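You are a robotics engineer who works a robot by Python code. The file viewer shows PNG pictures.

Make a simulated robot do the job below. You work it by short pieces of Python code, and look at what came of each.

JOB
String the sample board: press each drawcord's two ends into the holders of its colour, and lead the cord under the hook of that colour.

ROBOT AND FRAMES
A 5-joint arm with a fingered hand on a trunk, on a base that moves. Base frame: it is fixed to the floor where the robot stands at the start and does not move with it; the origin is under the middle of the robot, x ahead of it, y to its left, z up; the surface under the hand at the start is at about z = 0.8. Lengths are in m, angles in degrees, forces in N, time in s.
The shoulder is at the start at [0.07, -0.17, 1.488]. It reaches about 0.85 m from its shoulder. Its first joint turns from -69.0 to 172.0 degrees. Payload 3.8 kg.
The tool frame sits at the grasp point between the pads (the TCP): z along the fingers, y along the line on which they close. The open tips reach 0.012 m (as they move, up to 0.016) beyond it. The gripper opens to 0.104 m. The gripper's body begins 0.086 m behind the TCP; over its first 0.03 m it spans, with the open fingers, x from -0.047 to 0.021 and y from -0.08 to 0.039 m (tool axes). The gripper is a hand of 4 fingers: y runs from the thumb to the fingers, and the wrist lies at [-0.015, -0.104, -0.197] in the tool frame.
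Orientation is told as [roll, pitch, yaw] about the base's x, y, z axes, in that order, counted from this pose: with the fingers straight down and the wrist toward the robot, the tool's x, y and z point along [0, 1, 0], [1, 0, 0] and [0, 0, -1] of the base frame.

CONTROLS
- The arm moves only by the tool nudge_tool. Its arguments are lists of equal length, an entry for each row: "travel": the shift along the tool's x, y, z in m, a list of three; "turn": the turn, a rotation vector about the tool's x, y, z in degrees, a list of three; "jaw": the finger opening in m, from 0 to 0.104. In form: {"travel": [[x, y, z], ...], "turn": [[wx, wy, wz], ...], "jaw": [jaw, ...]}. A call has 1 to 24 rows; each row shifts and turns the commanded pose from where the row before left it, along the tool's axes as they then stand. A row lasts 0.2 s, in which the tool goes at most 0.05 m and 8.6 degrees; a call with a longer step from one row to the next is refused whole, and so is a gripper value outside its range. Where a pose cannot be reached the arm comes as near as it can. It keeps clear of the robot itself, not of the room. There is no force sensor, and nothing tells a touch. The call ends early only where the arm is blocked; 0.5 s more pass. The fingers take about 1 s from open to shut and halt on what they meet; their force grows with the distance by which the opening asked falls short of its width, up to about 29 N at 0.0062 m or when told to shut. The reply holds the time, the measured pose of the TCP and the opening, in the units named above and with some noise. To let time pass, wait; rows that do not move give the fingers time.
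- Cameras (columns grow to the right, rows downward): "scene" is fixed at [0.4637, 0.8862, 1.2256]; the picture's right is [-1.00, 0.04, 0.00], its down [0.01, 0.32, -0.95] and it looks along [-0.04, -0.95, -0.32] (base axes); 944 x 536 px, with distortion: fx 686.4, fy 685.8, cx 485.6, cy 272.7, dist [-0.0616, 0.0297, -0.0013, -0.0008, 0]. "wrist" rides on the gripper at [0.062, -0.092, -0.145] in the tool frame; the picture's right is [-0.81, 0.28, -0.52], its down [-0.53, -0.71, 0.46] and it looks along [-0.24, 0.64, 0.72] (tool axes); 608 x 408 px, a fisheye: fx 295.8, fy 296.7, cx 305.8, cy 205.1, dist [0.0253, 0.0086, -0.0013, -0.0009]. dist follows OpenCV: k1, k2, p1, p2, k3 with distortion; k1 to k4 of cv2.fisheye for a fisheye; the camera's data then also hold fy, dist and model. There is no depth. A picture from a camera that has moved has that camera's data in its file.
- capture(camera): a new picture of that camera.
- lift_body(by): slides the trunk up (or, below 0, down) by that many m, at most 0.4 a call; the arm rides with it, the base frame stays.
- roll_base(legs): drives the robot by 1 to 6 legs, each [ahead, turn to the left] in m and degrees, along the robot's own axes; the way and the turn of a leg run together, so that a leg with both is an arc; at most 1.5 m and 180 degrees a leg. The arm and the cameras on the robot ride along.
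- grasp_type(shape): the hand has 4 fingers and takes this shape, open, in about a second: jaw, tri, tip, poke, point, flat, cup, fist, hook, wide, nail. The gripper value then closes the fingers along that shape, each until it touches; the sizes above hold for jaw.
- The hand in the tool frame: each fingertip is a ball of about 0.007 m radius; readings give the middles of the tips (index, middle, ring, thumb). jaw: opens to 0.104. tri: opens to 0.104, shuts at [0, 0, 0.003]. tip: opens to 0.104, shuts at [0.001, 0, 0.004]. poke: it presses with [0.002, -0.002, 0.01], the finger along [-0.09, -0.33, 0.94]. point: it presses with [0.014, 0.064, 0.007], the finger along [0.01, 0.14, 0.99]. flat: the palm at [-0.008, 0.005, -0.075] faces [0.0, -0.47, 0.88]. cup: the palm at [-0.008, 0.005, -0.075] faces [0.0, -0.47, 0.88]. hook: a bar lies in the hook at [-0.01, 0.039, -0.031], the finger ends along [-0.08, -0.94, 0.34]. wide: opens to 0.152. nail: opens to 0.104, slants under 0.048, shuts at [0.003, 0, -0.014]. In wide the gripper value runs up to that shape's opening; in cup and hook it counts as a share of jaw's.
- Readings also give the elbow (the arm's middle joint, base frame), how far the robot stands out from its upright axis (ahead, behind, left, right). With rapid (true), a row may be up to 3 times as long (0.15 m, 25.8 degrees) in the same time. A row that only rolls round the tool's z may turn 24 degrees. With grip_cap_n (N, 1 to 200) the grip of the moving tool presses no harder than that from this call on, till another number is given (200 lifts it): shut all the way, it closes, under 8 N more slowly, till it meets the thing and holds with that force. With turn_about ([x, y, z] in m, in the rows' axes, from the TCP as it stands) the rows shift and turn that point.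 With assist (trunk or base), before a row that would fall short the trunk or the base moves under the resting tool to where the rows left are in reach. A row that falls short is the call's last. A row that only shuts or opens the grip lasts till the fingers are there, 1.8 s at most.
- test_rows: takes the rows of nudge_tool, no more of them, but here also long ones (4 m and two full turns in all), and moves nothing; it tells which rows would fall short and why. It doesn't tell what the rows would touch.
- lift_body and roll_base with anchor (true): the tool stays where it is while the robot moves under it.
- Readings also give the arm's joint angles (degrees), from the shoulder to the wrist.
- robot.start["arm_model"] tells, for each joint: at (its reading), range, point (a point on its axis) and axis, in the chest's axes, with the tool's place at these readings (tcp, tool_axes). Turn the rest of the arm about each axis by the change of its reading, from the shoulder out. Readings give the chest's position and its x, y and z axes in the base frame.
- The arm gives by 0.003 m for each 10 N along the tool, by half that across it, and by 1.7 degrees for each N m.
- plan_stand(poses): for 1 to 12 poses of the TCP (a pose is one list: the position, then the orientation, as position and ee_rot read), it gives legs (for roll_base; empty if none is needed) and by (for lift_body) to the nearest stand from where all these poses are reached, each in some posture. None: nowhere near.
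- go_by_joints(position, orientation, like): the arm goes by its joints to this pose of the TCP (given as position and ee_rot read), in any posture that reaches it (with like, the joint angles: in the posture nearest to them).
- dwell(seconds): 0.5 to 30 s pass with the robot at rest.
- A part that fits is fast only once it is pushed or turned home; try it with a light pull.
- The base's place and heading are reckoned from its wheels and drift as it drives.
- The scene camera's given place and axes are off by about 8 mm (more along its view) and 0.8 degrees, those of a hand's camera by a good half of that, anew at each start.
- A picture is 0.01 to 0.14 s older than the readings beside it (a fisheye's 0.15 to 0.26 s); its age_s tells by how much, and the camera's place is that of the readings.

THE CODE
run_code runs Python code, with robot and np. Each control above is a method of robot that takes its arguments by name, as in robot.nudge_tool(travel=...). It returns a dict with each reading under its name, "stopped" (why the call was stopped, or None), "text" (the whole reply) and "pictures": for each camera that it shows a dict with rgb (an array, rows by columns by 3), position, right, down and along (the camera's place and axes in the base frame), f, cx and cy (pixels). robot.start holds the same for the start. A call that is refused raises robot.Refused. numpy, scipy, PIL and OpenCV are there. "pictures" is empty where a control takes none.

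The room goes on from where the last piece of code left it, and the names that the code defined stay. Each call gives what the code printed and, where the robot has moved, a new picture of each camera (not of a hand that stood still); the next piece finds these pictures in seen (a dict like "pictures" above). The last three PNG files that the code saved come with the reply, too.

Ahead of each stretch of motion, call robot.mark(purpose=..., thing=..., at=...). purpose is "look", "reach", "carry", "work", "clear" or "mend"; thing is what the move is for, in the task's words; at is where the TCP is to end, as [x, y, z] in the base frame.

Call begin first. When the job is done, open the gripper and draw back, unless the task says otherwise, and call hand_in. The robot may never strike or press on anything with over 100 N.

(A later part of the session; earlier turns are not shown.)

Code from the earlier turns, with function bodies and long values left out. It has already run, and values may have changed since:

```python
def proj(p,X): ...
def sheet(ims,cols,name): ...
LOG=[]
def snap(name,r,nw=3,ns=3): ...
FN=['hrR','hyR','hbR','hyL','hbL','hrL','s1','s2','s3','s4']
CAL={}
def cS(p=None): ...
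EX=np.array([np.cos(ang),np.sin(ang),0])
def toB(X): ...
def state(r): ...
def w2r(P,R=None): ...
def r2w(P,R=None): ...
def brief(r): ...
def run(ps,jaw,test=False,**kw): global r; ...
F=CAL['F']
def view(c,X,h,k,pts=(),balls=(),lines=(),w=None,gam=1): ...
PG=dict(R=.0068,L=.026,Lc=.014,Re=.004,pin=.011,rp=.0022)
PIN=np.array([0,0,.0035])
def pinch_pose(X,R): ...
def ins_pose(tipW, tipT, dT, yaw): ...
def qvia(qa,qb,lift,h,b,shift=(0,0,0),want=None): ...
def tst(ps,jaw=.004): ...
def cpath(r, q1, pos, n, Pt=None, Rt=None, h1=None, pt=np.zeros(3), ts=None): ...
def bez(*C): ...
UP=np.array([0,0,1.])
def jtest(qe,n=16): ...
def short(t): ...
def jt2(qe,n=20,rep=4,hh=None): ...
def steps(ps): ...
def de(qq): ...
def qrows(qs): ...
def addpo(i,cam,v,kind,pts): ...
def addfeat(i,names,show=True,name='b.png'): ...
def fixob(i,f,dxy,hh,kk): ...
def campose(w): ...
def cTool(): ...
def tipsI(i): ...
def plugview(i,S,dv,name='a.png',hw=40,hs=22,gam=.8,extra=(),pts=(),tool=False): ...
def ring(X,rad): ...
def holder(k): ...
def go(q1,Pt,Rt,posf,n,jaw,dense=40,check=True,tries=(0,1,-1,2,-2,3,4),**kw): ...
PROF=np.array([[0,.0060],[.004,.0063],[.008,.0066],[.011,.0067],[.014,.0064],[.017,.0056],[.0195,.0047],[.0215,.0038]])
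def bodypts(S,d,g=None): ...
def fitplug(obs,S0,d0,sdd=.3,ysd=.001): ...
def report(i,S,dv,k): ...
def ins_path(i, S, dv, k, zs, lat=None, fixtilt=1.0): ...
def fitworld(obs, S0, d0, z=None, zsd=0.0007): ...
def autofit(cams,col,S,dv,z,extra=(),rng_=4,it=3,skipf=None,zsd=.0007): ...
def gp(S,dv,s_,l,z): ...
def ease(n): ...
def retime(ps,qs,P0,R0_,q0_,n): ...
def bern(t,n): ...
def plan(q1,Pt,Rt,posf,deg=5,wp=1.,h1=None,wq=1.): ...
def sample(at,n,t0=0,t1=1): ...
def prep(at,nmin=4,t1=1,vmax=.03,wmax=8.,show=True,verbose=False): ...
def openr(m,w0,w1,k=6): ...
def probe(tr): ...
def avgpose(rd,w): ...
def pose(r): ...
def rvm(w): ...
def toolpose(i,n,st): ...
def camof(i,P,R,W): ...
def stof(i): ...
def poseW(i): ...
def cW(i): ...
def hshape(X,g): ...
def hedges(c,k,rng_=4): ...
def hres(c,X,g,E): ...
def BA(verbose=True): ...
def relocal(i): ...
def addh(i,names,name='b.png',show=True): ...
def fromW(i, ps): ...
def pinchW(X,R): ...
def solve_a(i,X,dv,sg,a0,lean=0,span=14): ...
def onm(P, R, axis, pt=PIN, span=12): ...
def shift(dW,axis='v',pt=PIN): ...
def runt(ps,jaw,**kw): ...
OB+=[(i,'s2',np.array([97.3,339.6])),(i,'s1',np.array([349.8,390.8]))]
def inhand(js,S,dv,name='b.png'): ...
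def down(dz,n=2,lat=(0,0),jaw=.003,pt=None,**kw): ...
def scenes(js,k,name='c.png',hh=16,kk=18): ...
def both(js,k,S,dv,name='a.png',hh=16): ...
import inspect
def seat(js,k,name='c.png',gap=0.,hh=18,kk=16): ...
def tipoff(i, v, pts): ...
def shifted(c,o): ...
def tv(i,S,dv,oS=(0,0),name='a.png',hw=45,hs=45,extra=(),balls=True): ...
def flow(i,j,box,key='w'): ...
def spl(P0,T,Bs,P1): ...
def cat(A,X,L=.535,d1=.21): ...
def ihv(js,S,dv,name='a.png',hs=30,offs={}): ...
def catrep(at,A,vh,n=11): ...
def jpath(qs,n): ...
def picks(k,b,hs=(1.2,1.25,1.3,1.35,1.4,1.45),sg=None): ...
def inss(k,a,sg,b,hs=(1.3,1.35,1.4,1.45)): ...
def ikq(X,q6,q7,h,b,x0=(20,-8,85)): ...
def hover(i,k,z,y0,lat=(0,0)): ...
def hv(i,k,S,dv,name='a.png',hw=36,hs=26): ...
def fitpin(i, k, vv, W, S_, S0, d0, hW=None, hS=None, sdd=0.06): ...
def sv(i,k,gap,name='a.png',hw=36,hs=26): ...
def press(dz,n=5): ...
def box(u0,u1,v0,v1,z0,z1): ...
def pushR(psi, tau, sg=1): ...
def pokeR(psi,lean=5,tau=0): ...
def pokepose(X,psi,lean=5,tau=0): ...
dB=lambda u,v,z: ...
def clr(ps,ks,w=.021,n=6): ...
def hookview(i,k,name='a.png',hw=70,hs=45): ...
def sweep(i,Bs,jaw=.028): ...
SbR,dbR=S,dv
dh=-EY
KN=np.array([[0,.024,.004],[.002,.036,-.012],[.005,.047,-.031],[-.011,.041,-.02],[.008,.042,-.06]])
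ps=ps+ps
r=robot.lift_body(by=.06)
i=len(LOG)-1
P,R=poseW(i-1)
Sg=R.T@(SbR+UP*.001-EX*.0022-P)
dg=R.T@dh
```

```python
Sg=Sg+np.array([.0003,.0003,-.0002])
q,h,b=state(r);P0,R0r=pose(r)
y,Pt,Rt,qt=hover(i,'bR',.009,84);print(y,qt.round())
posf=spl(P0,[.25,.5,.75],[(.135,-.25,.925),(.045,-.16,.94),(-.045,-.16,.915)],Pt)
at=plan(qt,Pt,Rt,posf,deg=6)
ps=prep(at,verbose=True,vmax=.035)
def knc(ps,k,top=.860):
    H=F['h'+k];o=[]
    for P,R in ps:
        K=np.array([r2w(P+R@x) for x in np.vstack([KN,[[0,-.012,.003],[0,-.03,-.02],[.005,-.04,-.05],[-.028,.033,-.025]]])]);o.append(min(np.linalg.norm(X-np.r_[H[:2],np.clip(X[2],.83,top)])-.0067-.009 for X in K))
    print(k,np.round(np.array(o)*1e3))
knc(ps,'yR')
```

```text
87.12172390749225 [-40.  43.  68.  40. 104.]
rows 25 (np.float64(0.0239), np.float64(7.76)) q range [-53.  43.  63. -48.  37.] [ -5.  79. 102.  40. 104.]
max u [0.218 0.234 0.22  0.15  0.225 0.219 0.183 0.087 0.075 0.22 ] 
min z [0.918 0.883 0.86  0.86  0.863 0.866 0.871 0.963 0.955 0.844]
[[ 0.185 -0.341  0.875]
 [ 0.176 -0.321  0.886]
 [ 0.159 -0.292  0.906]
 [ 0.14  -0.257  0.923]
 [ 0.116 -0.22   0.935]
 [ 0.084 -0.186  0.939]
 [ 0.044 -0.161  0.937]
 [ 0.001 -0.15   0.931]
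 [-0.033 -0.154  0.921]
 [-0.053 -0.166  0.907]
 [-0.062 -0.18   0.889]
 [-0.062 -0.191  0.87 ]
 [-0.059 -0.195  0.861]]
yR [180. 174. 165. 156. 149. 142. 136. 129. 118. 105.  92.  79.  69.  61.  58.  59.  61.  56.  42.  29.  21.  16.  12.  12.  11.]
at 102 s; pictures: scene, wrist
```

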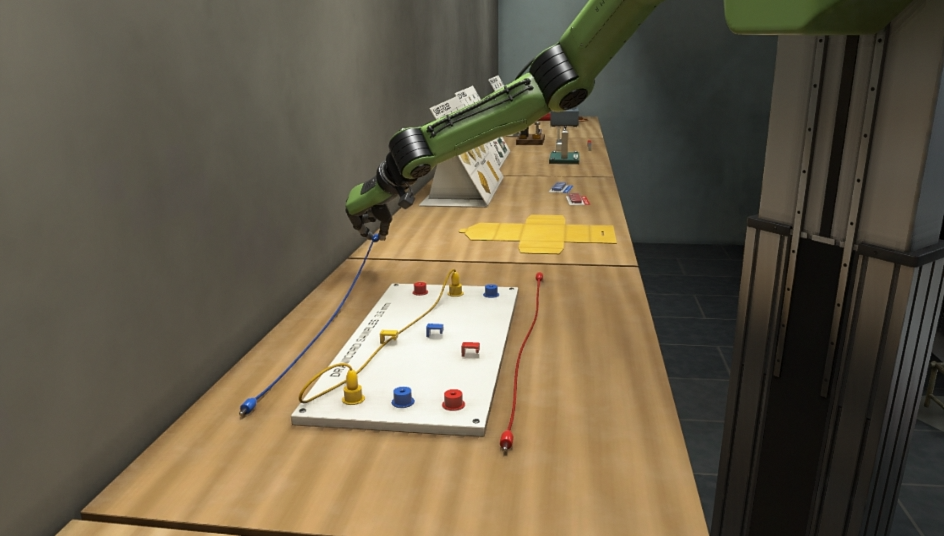

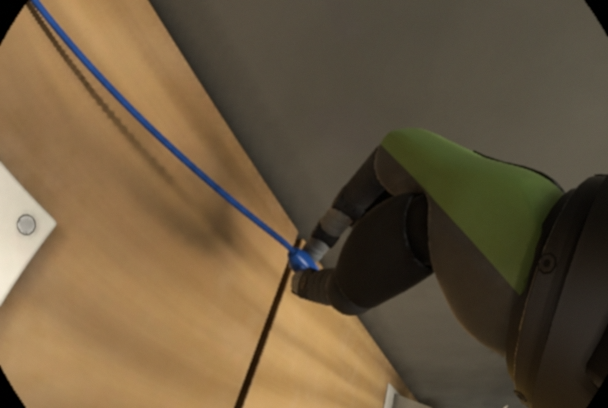

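```python
c=cS()
for n,(P,R) in enumerate(ps):
    d=r2w(P)-c['position'];d/=np.linalg.norm(d);dt=R.T@d;out=np.cross([0,1.,0],dg);print(n+1,dt.round(2),'along pin',round(dt@dg,2),'along out',round(dt@out,2))
```

```text
1 [-0.65  0.25  0.72] along pin 0.93 along out 0.25
2 [-0.66  0.19  0.72] along pin 0.95 along out 0.25
3 [-0.69  0.1   0.72] along pin 0.97 along out 0.23
4 [-0.71 -0.01  0.7 ] along pin 0.98 along out 0.2
5 [-0.73 -0.11  0.67] along pin 0.98 along out 0.17
6 [-0.75 -0.2   0.63] along pin 0.97 along out 0.13
7 [-0.75 -0.29  0.59] along pin 0.95 along out 0.09
8 [-0.75 -0.37  0.54] along pin 0.93 along out 0.05
9 [-0.75 -0.45  0.49] along pin 0.9 along out 0.01
10 [-0.74 -0.51  0.43] along pin 0.86 along out -0.04
11 [-0.73 -0.57  0.38] along pin 0.82 along out -0.08
12 [-0.73 -0.61  0.31] along pin 0.78 along out -0.13
13 [-0.73 -0.64  0.25] along pin 0.75 along out -0.18
14 [-0.73 -0.65  0.18] along pin 0.72 along out -0.25
15 [-0.75 -0.65  0.11] along pin 0.69 along out -0.32
16 [-0.78 -0.63  0.02] along pin 0.67 along out -0.4
17 [-0.81 -0.58 -0.07] along pin 0.65 along out -0.5
18 [-0.84 -0.52 -0.16] along pin 0.62 along out -0.59
19 [-0.86 -0.44 -0.25] along pin 0.59 along out -0.68
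20 [-0.87 -0.35 -0.34] along pin 0.55 along out -0.76
21 [-0.87 -0.25 -0.42] along pin 0.5 along out -0.83
22 [-0.85 -0.15 -0.5 ] along pin 0.44 along out -0.88
23 [-0.82 -0.07 -0.57] along pin 0.38 along out -0.92
24 [-0.79 -0.01 -0.61] along pin 0.34 along out -0.94
25 [-0.78  0.01 -0.63] along pin 0.31 along out -0.95
at 102 s; pictures: none, as the robot has not moved
```

```python
rest=ps[13:];mid=ps[12]
run(ps[:13],.003)
snap('mid bR',r,ns=6);i=len(LOG)-1
addh(i,['hrR'],show=True)
vv=plugview(i,Sg,dg,tool=True,hw=36,hs=18)
```

```text
t 105.6 stopped None P [ 0.5287 -0.2048  0.938 ] B [ 0.0449 -0.1602  0.938 ] e [-3.8, -5.0, 43.0] w 0.004 q [-49.1  79.3 102.1  -6.9  67.9] h 1.4007
["joints allow a turn about the tool's z of: [0.0, 0.0]"]
  err mm [1.3 0.6 0.9] deg [ 0.05 -0.18 -0.24]
59 n [-1.2 -1.6 -0.2 -0.5  0.4 -0.2] {'hrR': 42}
at 107 s; pictures: scene, wrist, b.png, a.png
```

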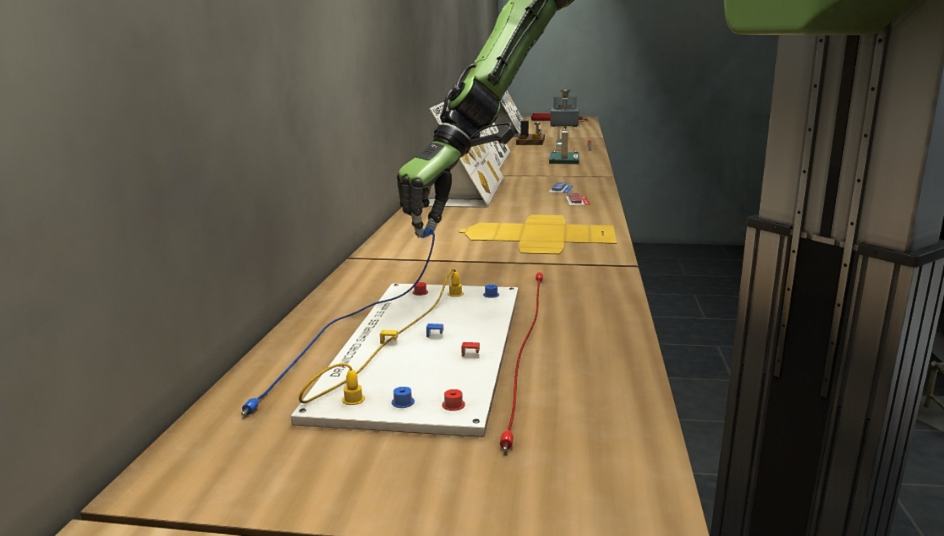

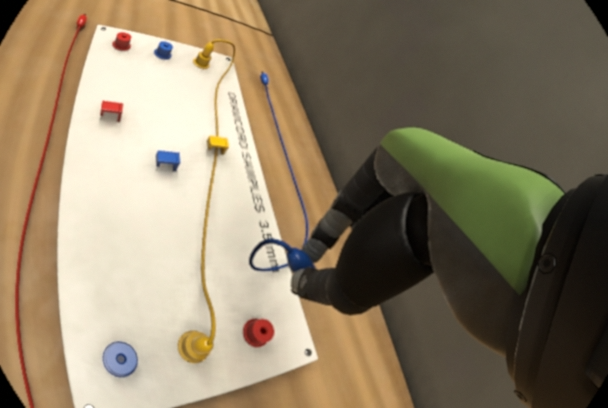

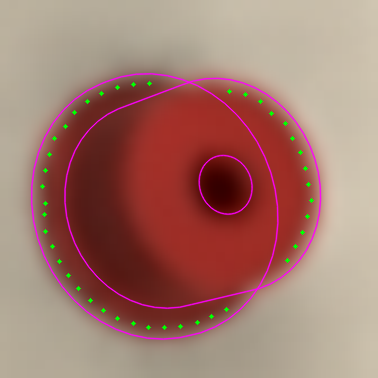

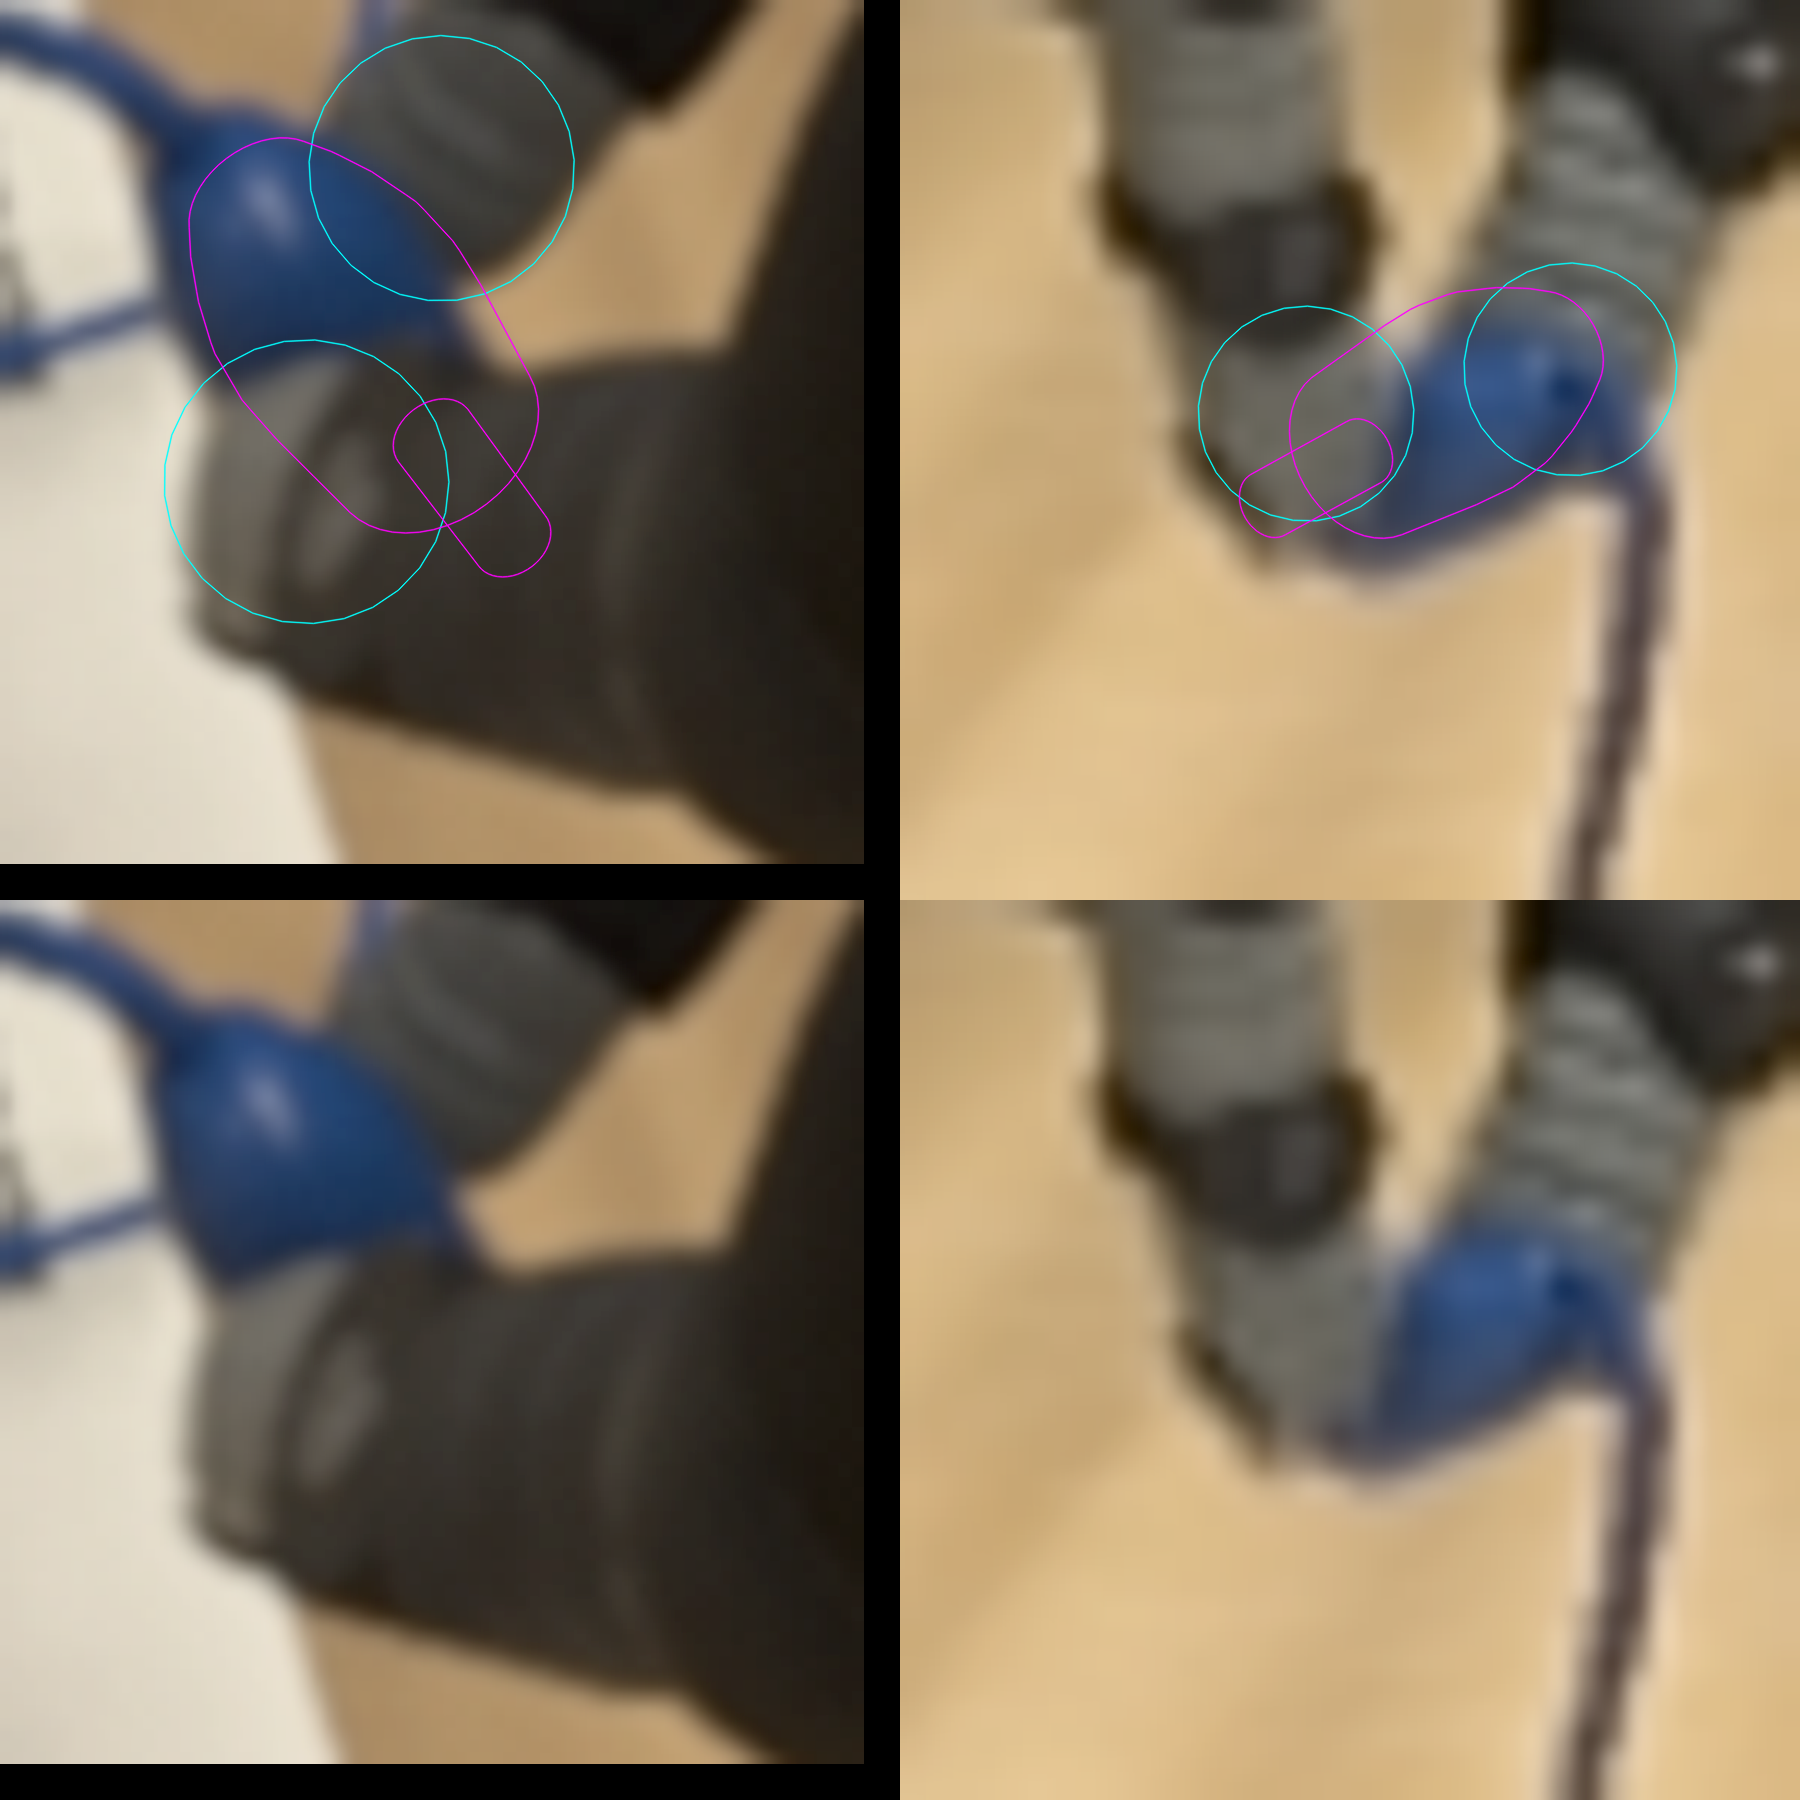

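```python
print(r['fingertips'])
PROF=np.vstack([PROF[:-1],[[.0215,.0039],[.0228,.0026]]]);PG['L']=.023
addh(i,['hrR','hbR'],show=False)
PO=[]
addpo(i,'W',vv[0],'edge',[(146,175),(152,240),(170,310),(195,372),(375,170),(420,235),(455,300),(490,352),(250,107)]);addpo(i,'W',vv[0],'tail',[(200,148)])
addpo(i,'S',vv[1],'edge',[(435,562),(485,582),(560,550),(640,512),(600,326),(545,338)]);addpo(i,'S',vv[1],'tail',[(672,390)])
Sg,dg=fitplug(PO,Sg,dg,sdd=.06,ysd=.002)
ihv([i-1,i],Sg,dg,hs=20)
y,Pt,Rt,qt=hover(i,'bR',.009,86);print(y,qt.round())
P0,R0r=pose(r)
at=plan(qt,Pt,Rt,spl(P0,[.5],[(-.045,-.16,.912)],Pt),deg=5)
ps=prep(at,vmax=.035);knc(ps,'yR')
```

```text
[[0.0008, 0.0092, 0.0045], [-0.0093, -0.0015, -0.0601], [-0.0249, -0.0044, -0.0654], [0.003, -0.0116, 0.0033]]
59 n [-1.  -1.3 -0.3 -0.4  0.3 -3.7] {'hrR': 42, 'hbR': 12}
S [-0.0039 -0.0007  0.012 ] d [-0.8416 -0.0146  0.5399] a 57.3 tip [-0.014  -0.0009  0.0185] sd [0.5 0.9 0.6] pinch 7.9 axis off [ 2.7 -0.6  4.2] cost 3.0 off [-0.1 -0.1]
86.92697360216287 [-40.  43.  67.  42. 103.]
rows 13 (np.float64(0.0191), np.float64(7.98)) q range [-52.  43.  67.  -5.  69.] [-40.  80. 102.  42. 103.]
max u [ 0.046  0.063  0.06   0.019  0.071  0.087  0.07  -0.077 -0.027  0.086] 
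min z [0.917 0.883 0.86  0.859 0.863 0.866 0.87  0.99  0.953 0.844]
yR [67. 61. 55. 53. 56. 59. 46. 33. 21. 15. 10. 11. 11.]
at 107 s; pictures: scene, wrist, a.png
```

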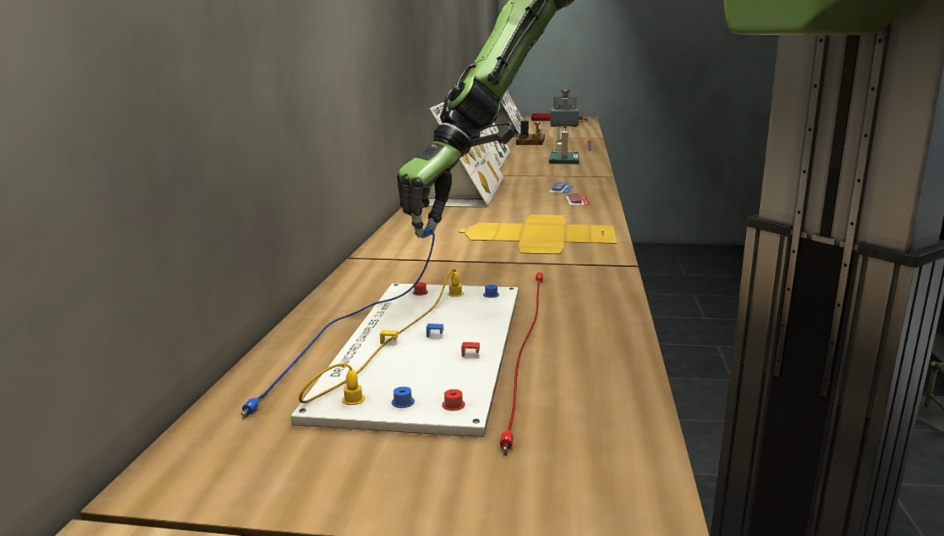

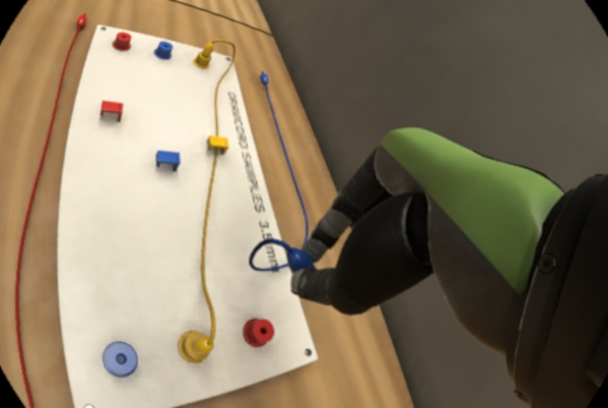

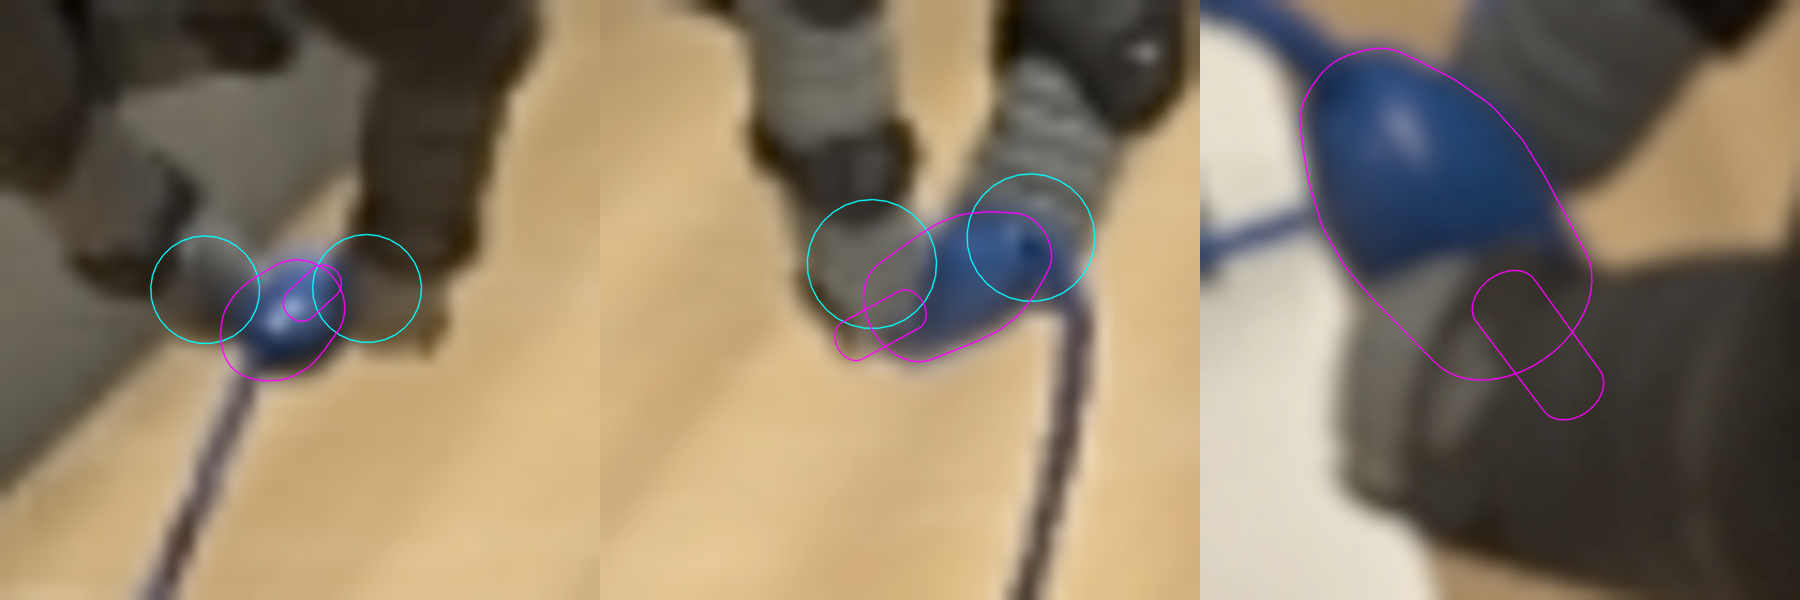

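```python
run(ps,.003)
snap('hover hbR',r,ns=6);i=len(LOG)-1
addh(i,['hrL','hbL','hbR'],show=True)
vv=hv(i,'bR',Sg,dg,hw=40,hs=18);print(r['fingertips'])
```

```text
t 109.8 stopped None P [ 0.4178 -0.2226  0.8606] B [-0.0613 -0.1967  0.8606] e [57.1, -0.8, -3.0] w 0.0043 q [-40.1  42.7  67.8  41.4 103.1] h 1.4004
["joints allow a turn about the tool's z of: [0.0, 0.0]"]
  err mm [-1.9  0.4 -0.4] deg [-0.14  0.03 -0.12]
60 n [-1.2 -0.1 -0.6 -0.   0.1  0. ] {'hrL': 0, 'hbL': 0, 'hbR': 16}
tip-hole (u,v,z) mm [-2.2  0.8  8.2] tilt deg [ 0.  -0.1]
[[0.0008, 0.0092, 0.0045], [-0.0079, -0.0023, -0.0561], [-0.0249, -0.0052, -0.0647], [0.001, -0.0127, 0.003]]
at 110 s; pictures: scene, wrist, b.png, a.png
```

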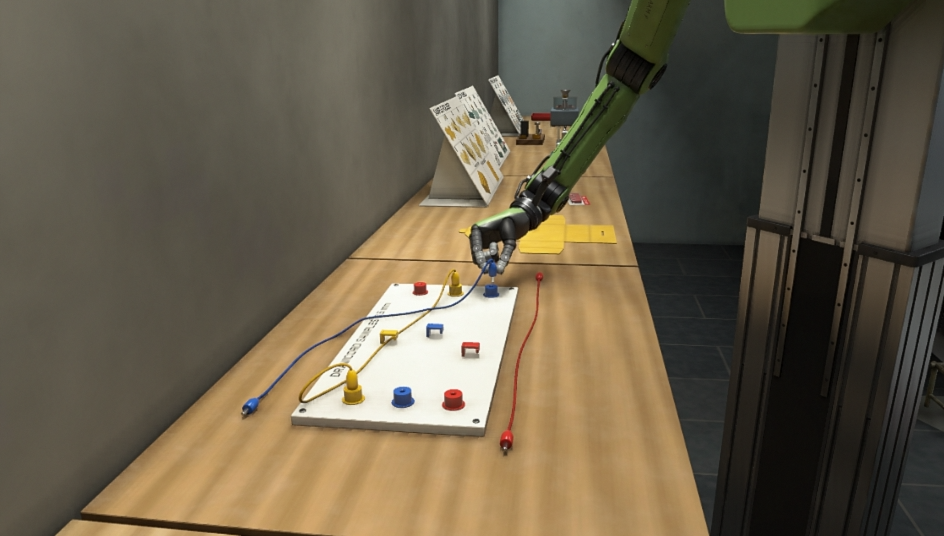

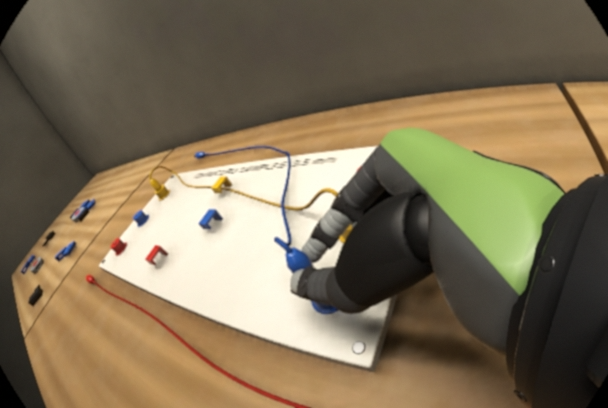

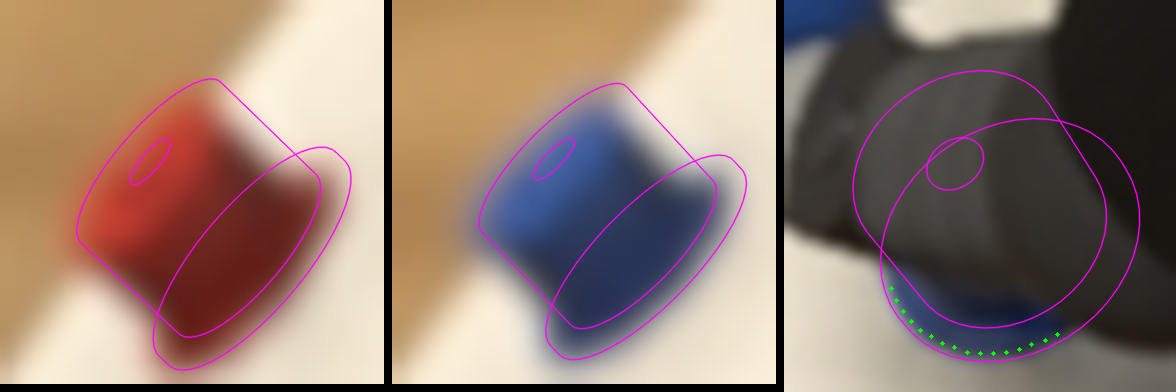

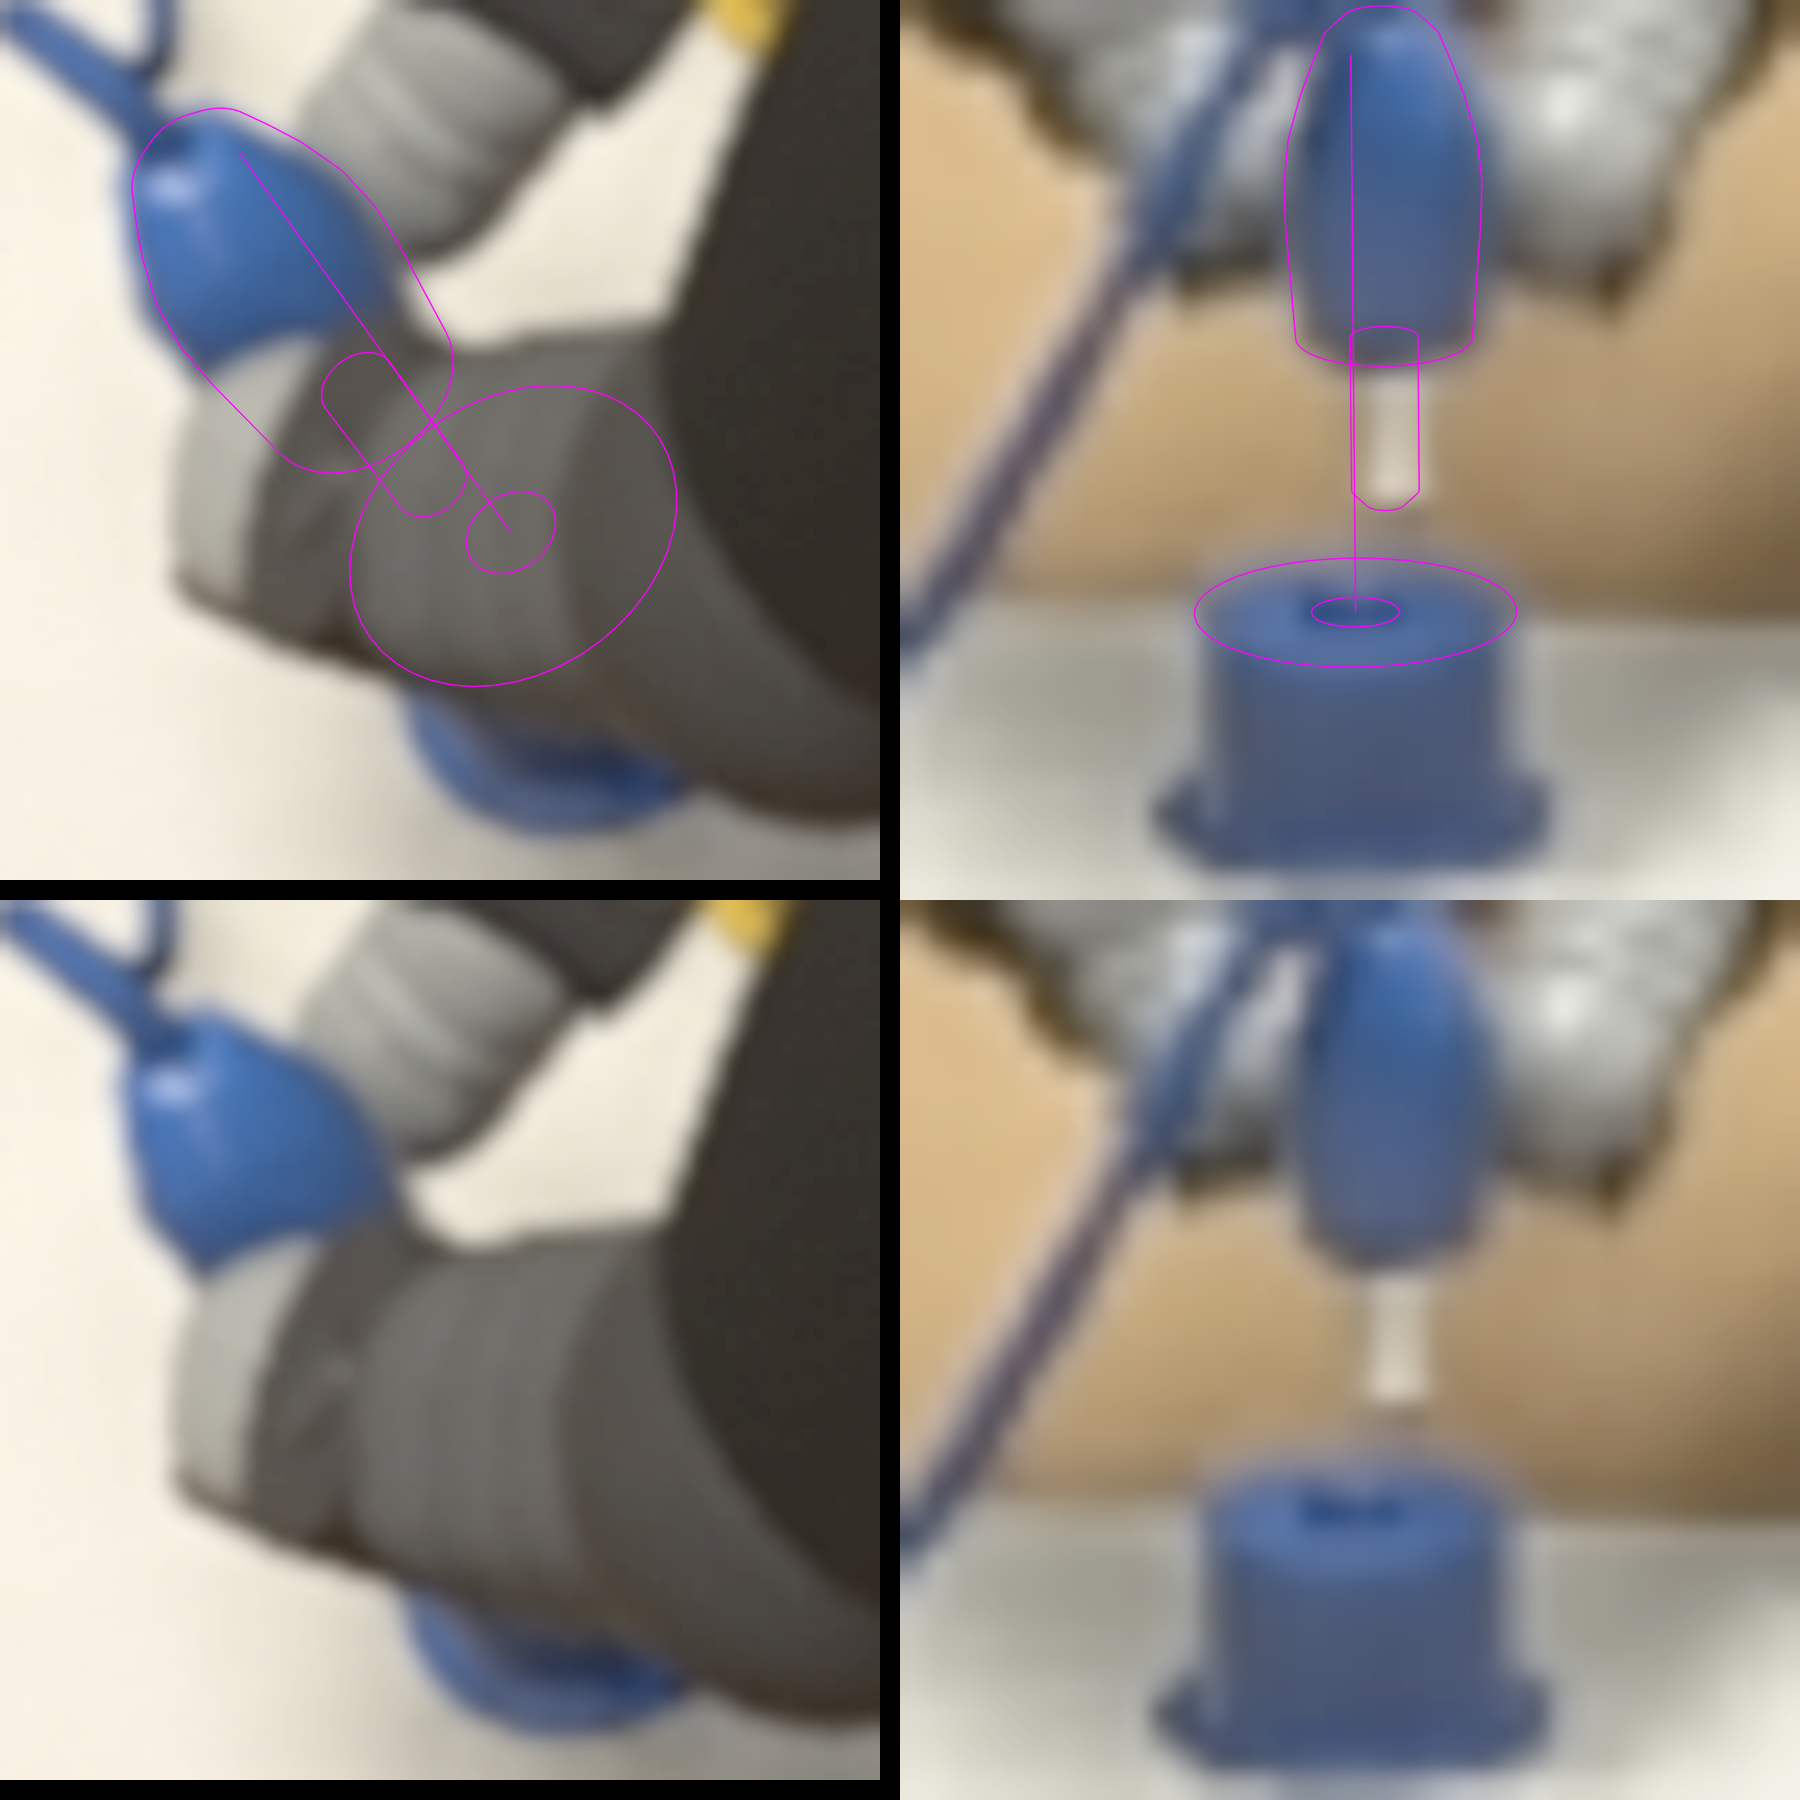

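```python
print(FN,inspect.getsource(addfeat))
c=cW(i);ks=[k for k in FN[6:] if 5<proj(c,F[k])[0]<600 and 5<proj(c,F[k])[1]<400];print(ks,[proj(c,F[k]).round(1) for k in ks])
vs=[view(c,F[k],12,16,gam=.9,lines=[ring(F[k],.0042)],pts=[F[k]]) for k in ks];sheet(vs,4,'b.png')
```

```text
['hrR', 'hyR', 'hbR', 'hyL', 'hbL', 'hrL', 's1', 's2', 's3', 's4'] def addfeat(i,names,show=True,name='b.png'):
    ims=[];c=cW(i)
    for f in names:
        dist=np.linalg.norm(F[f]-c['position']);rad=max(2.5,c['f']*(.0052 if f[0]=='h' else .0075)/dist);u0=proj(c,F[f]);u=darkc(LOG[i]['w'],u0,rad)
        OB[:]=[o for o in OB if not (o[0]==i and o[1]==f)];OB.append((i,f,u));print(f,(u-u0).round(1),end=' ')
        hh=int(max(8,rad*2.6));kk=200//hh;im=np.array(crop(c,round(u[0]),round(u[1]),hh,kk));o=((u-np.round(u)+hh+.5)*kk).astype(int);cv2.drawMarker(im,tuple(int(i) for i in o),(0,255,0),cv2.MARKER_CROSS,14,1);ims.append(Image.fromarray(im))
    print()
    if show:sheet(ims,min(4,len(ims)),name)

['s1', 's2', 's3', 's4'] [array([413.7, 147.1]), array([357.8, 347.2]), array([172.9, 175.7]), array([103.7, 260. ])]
at 110 s; pictures: b.png
```

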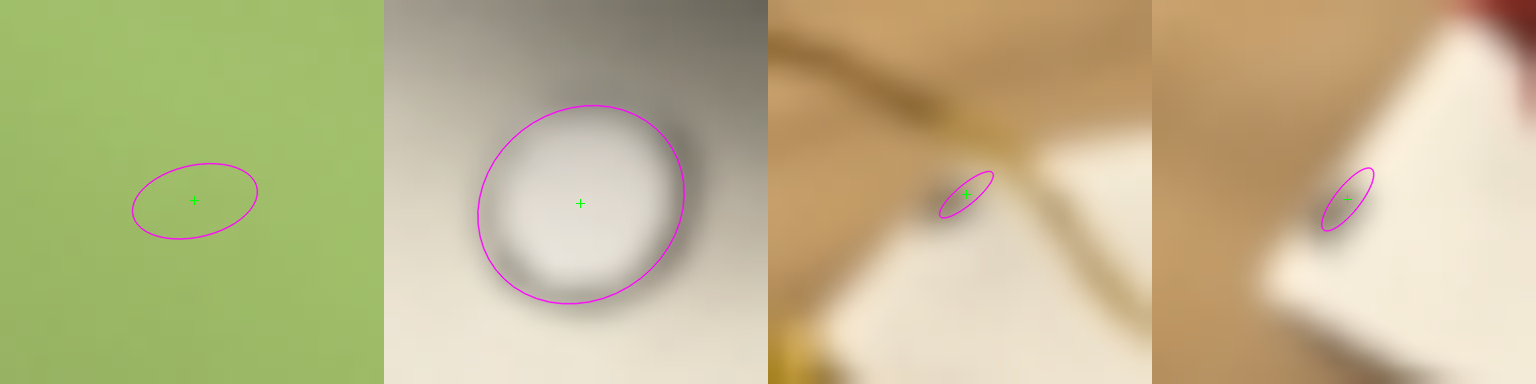

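```python
for k,v_,p in (('s2',vs[1],(205,207)),('s3',vs[2],(184,203)),('s4',vs[3],(181,215))):OB.append((i,k,v_.inv(*p)))
relocal(i);print(CAL['n'][i])
Sg,dg=fitpin(i,'bR',vv,{'edge':[(117,200),(125,260),(145,325),(185,375),(290,155),(345,205),(385,275),(415,320),(215,108)],'tail':[(165,140)]},{'tip':[(497,508)],'pin':[(498,400),(498,440),(497,480)],'edge':[(395,200),(596,200),(402,320),(588,320),(497,375)]},Sg,dg,hS=(455,610),sdd=.035)
ps=ins_path(i,Sg,dg,'bR',[.005,.0005],lat=[1,1]);print(tst(ps),steps(ps))
```

```text
[-0.0011  0.0001 -0.0009  0.      0.0001 -0.0022]
cost 1.8 S [-0.0031 -0.0016  0.0127] d [-0.8343 -0.0371  0.55  ] pinch s 7.7 axis off [ 3.3 -1.3  4.9]
tip-hole (u,v,z) mm [-3.3  2.   8.1] tilt deg [-1.4  0.4]
every row is in reach (np.float64(0.0045), np.float64(1.43))
at 110 s; pictures: scene, wrist
```

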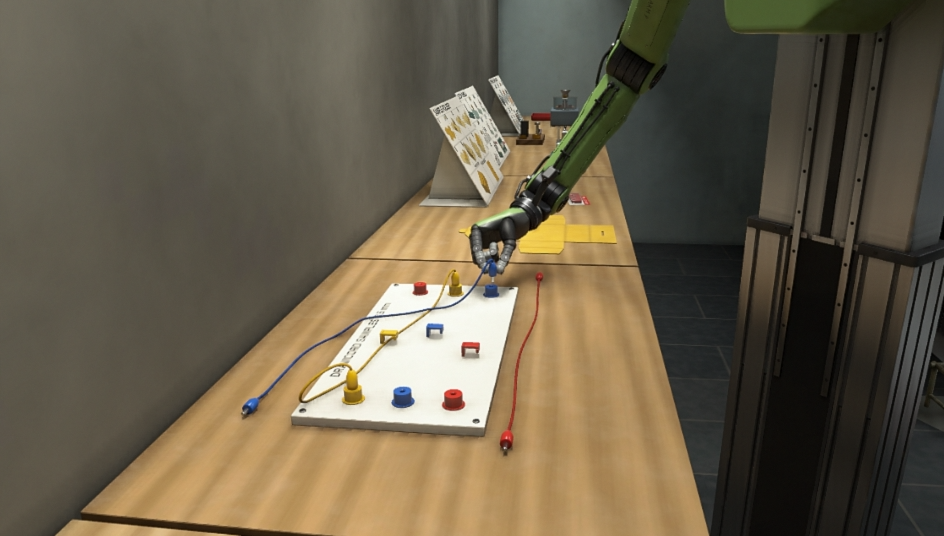

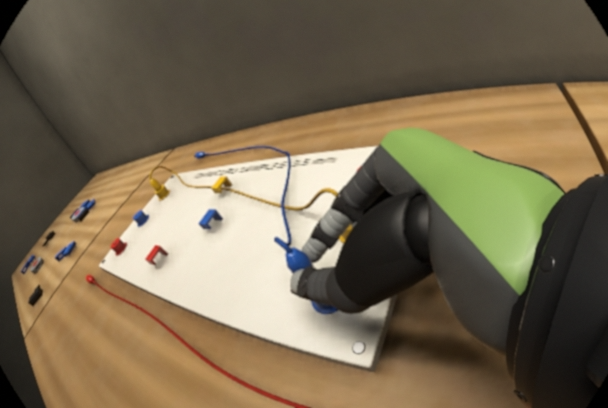

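```python
run(ps,.003)
snap('mouth hbR',r,ns=6);i=len(LOG)-1
addh(i,['hbR'],show=False)
vv=hv(i,'bR',Sg,dg,hw=40,hs=18);print(r['fingertips'])
c=cW(i);vs=[view(c,F['s2'],12,16,gam=.9,lines=[ring(F['s2'],.0042)],pts=[F['s2']])];sheet(vs,1,'b.png')
```

```text
t 110.9 stopped None P [ 0.4206 -0.225   0.8531] B [-0.0581 -0.1986  0.8531] e [56.6, -2.1, -3.7] w 0.0034 q [-38.6  41.5  65.6  41.9 101.4] h 1.4004
["joints allow a turn about the tool's z of: [0.0, 0.0]"]
  err mm [ 0.5 -0.1  0.1] deg [-0.06  0.07 -0.04]
61 n [-1.3  0.4 -0.3  0.   0.1  0. ] {'hbR': 13}
tip-hole (u,v,z) mm [0.3 0.3 1.2] tilt deg [-0.1 -0.1]
[[0.0008, 0.0092, 0.0045], [-0.0089, -0.0037, -0.0573], [-0.0249, -0.0052, -0.0647], [-0.0002, -0.014, 0.0028]]
at 111 s; pictures: scene, wrist, a.png, b.png
```

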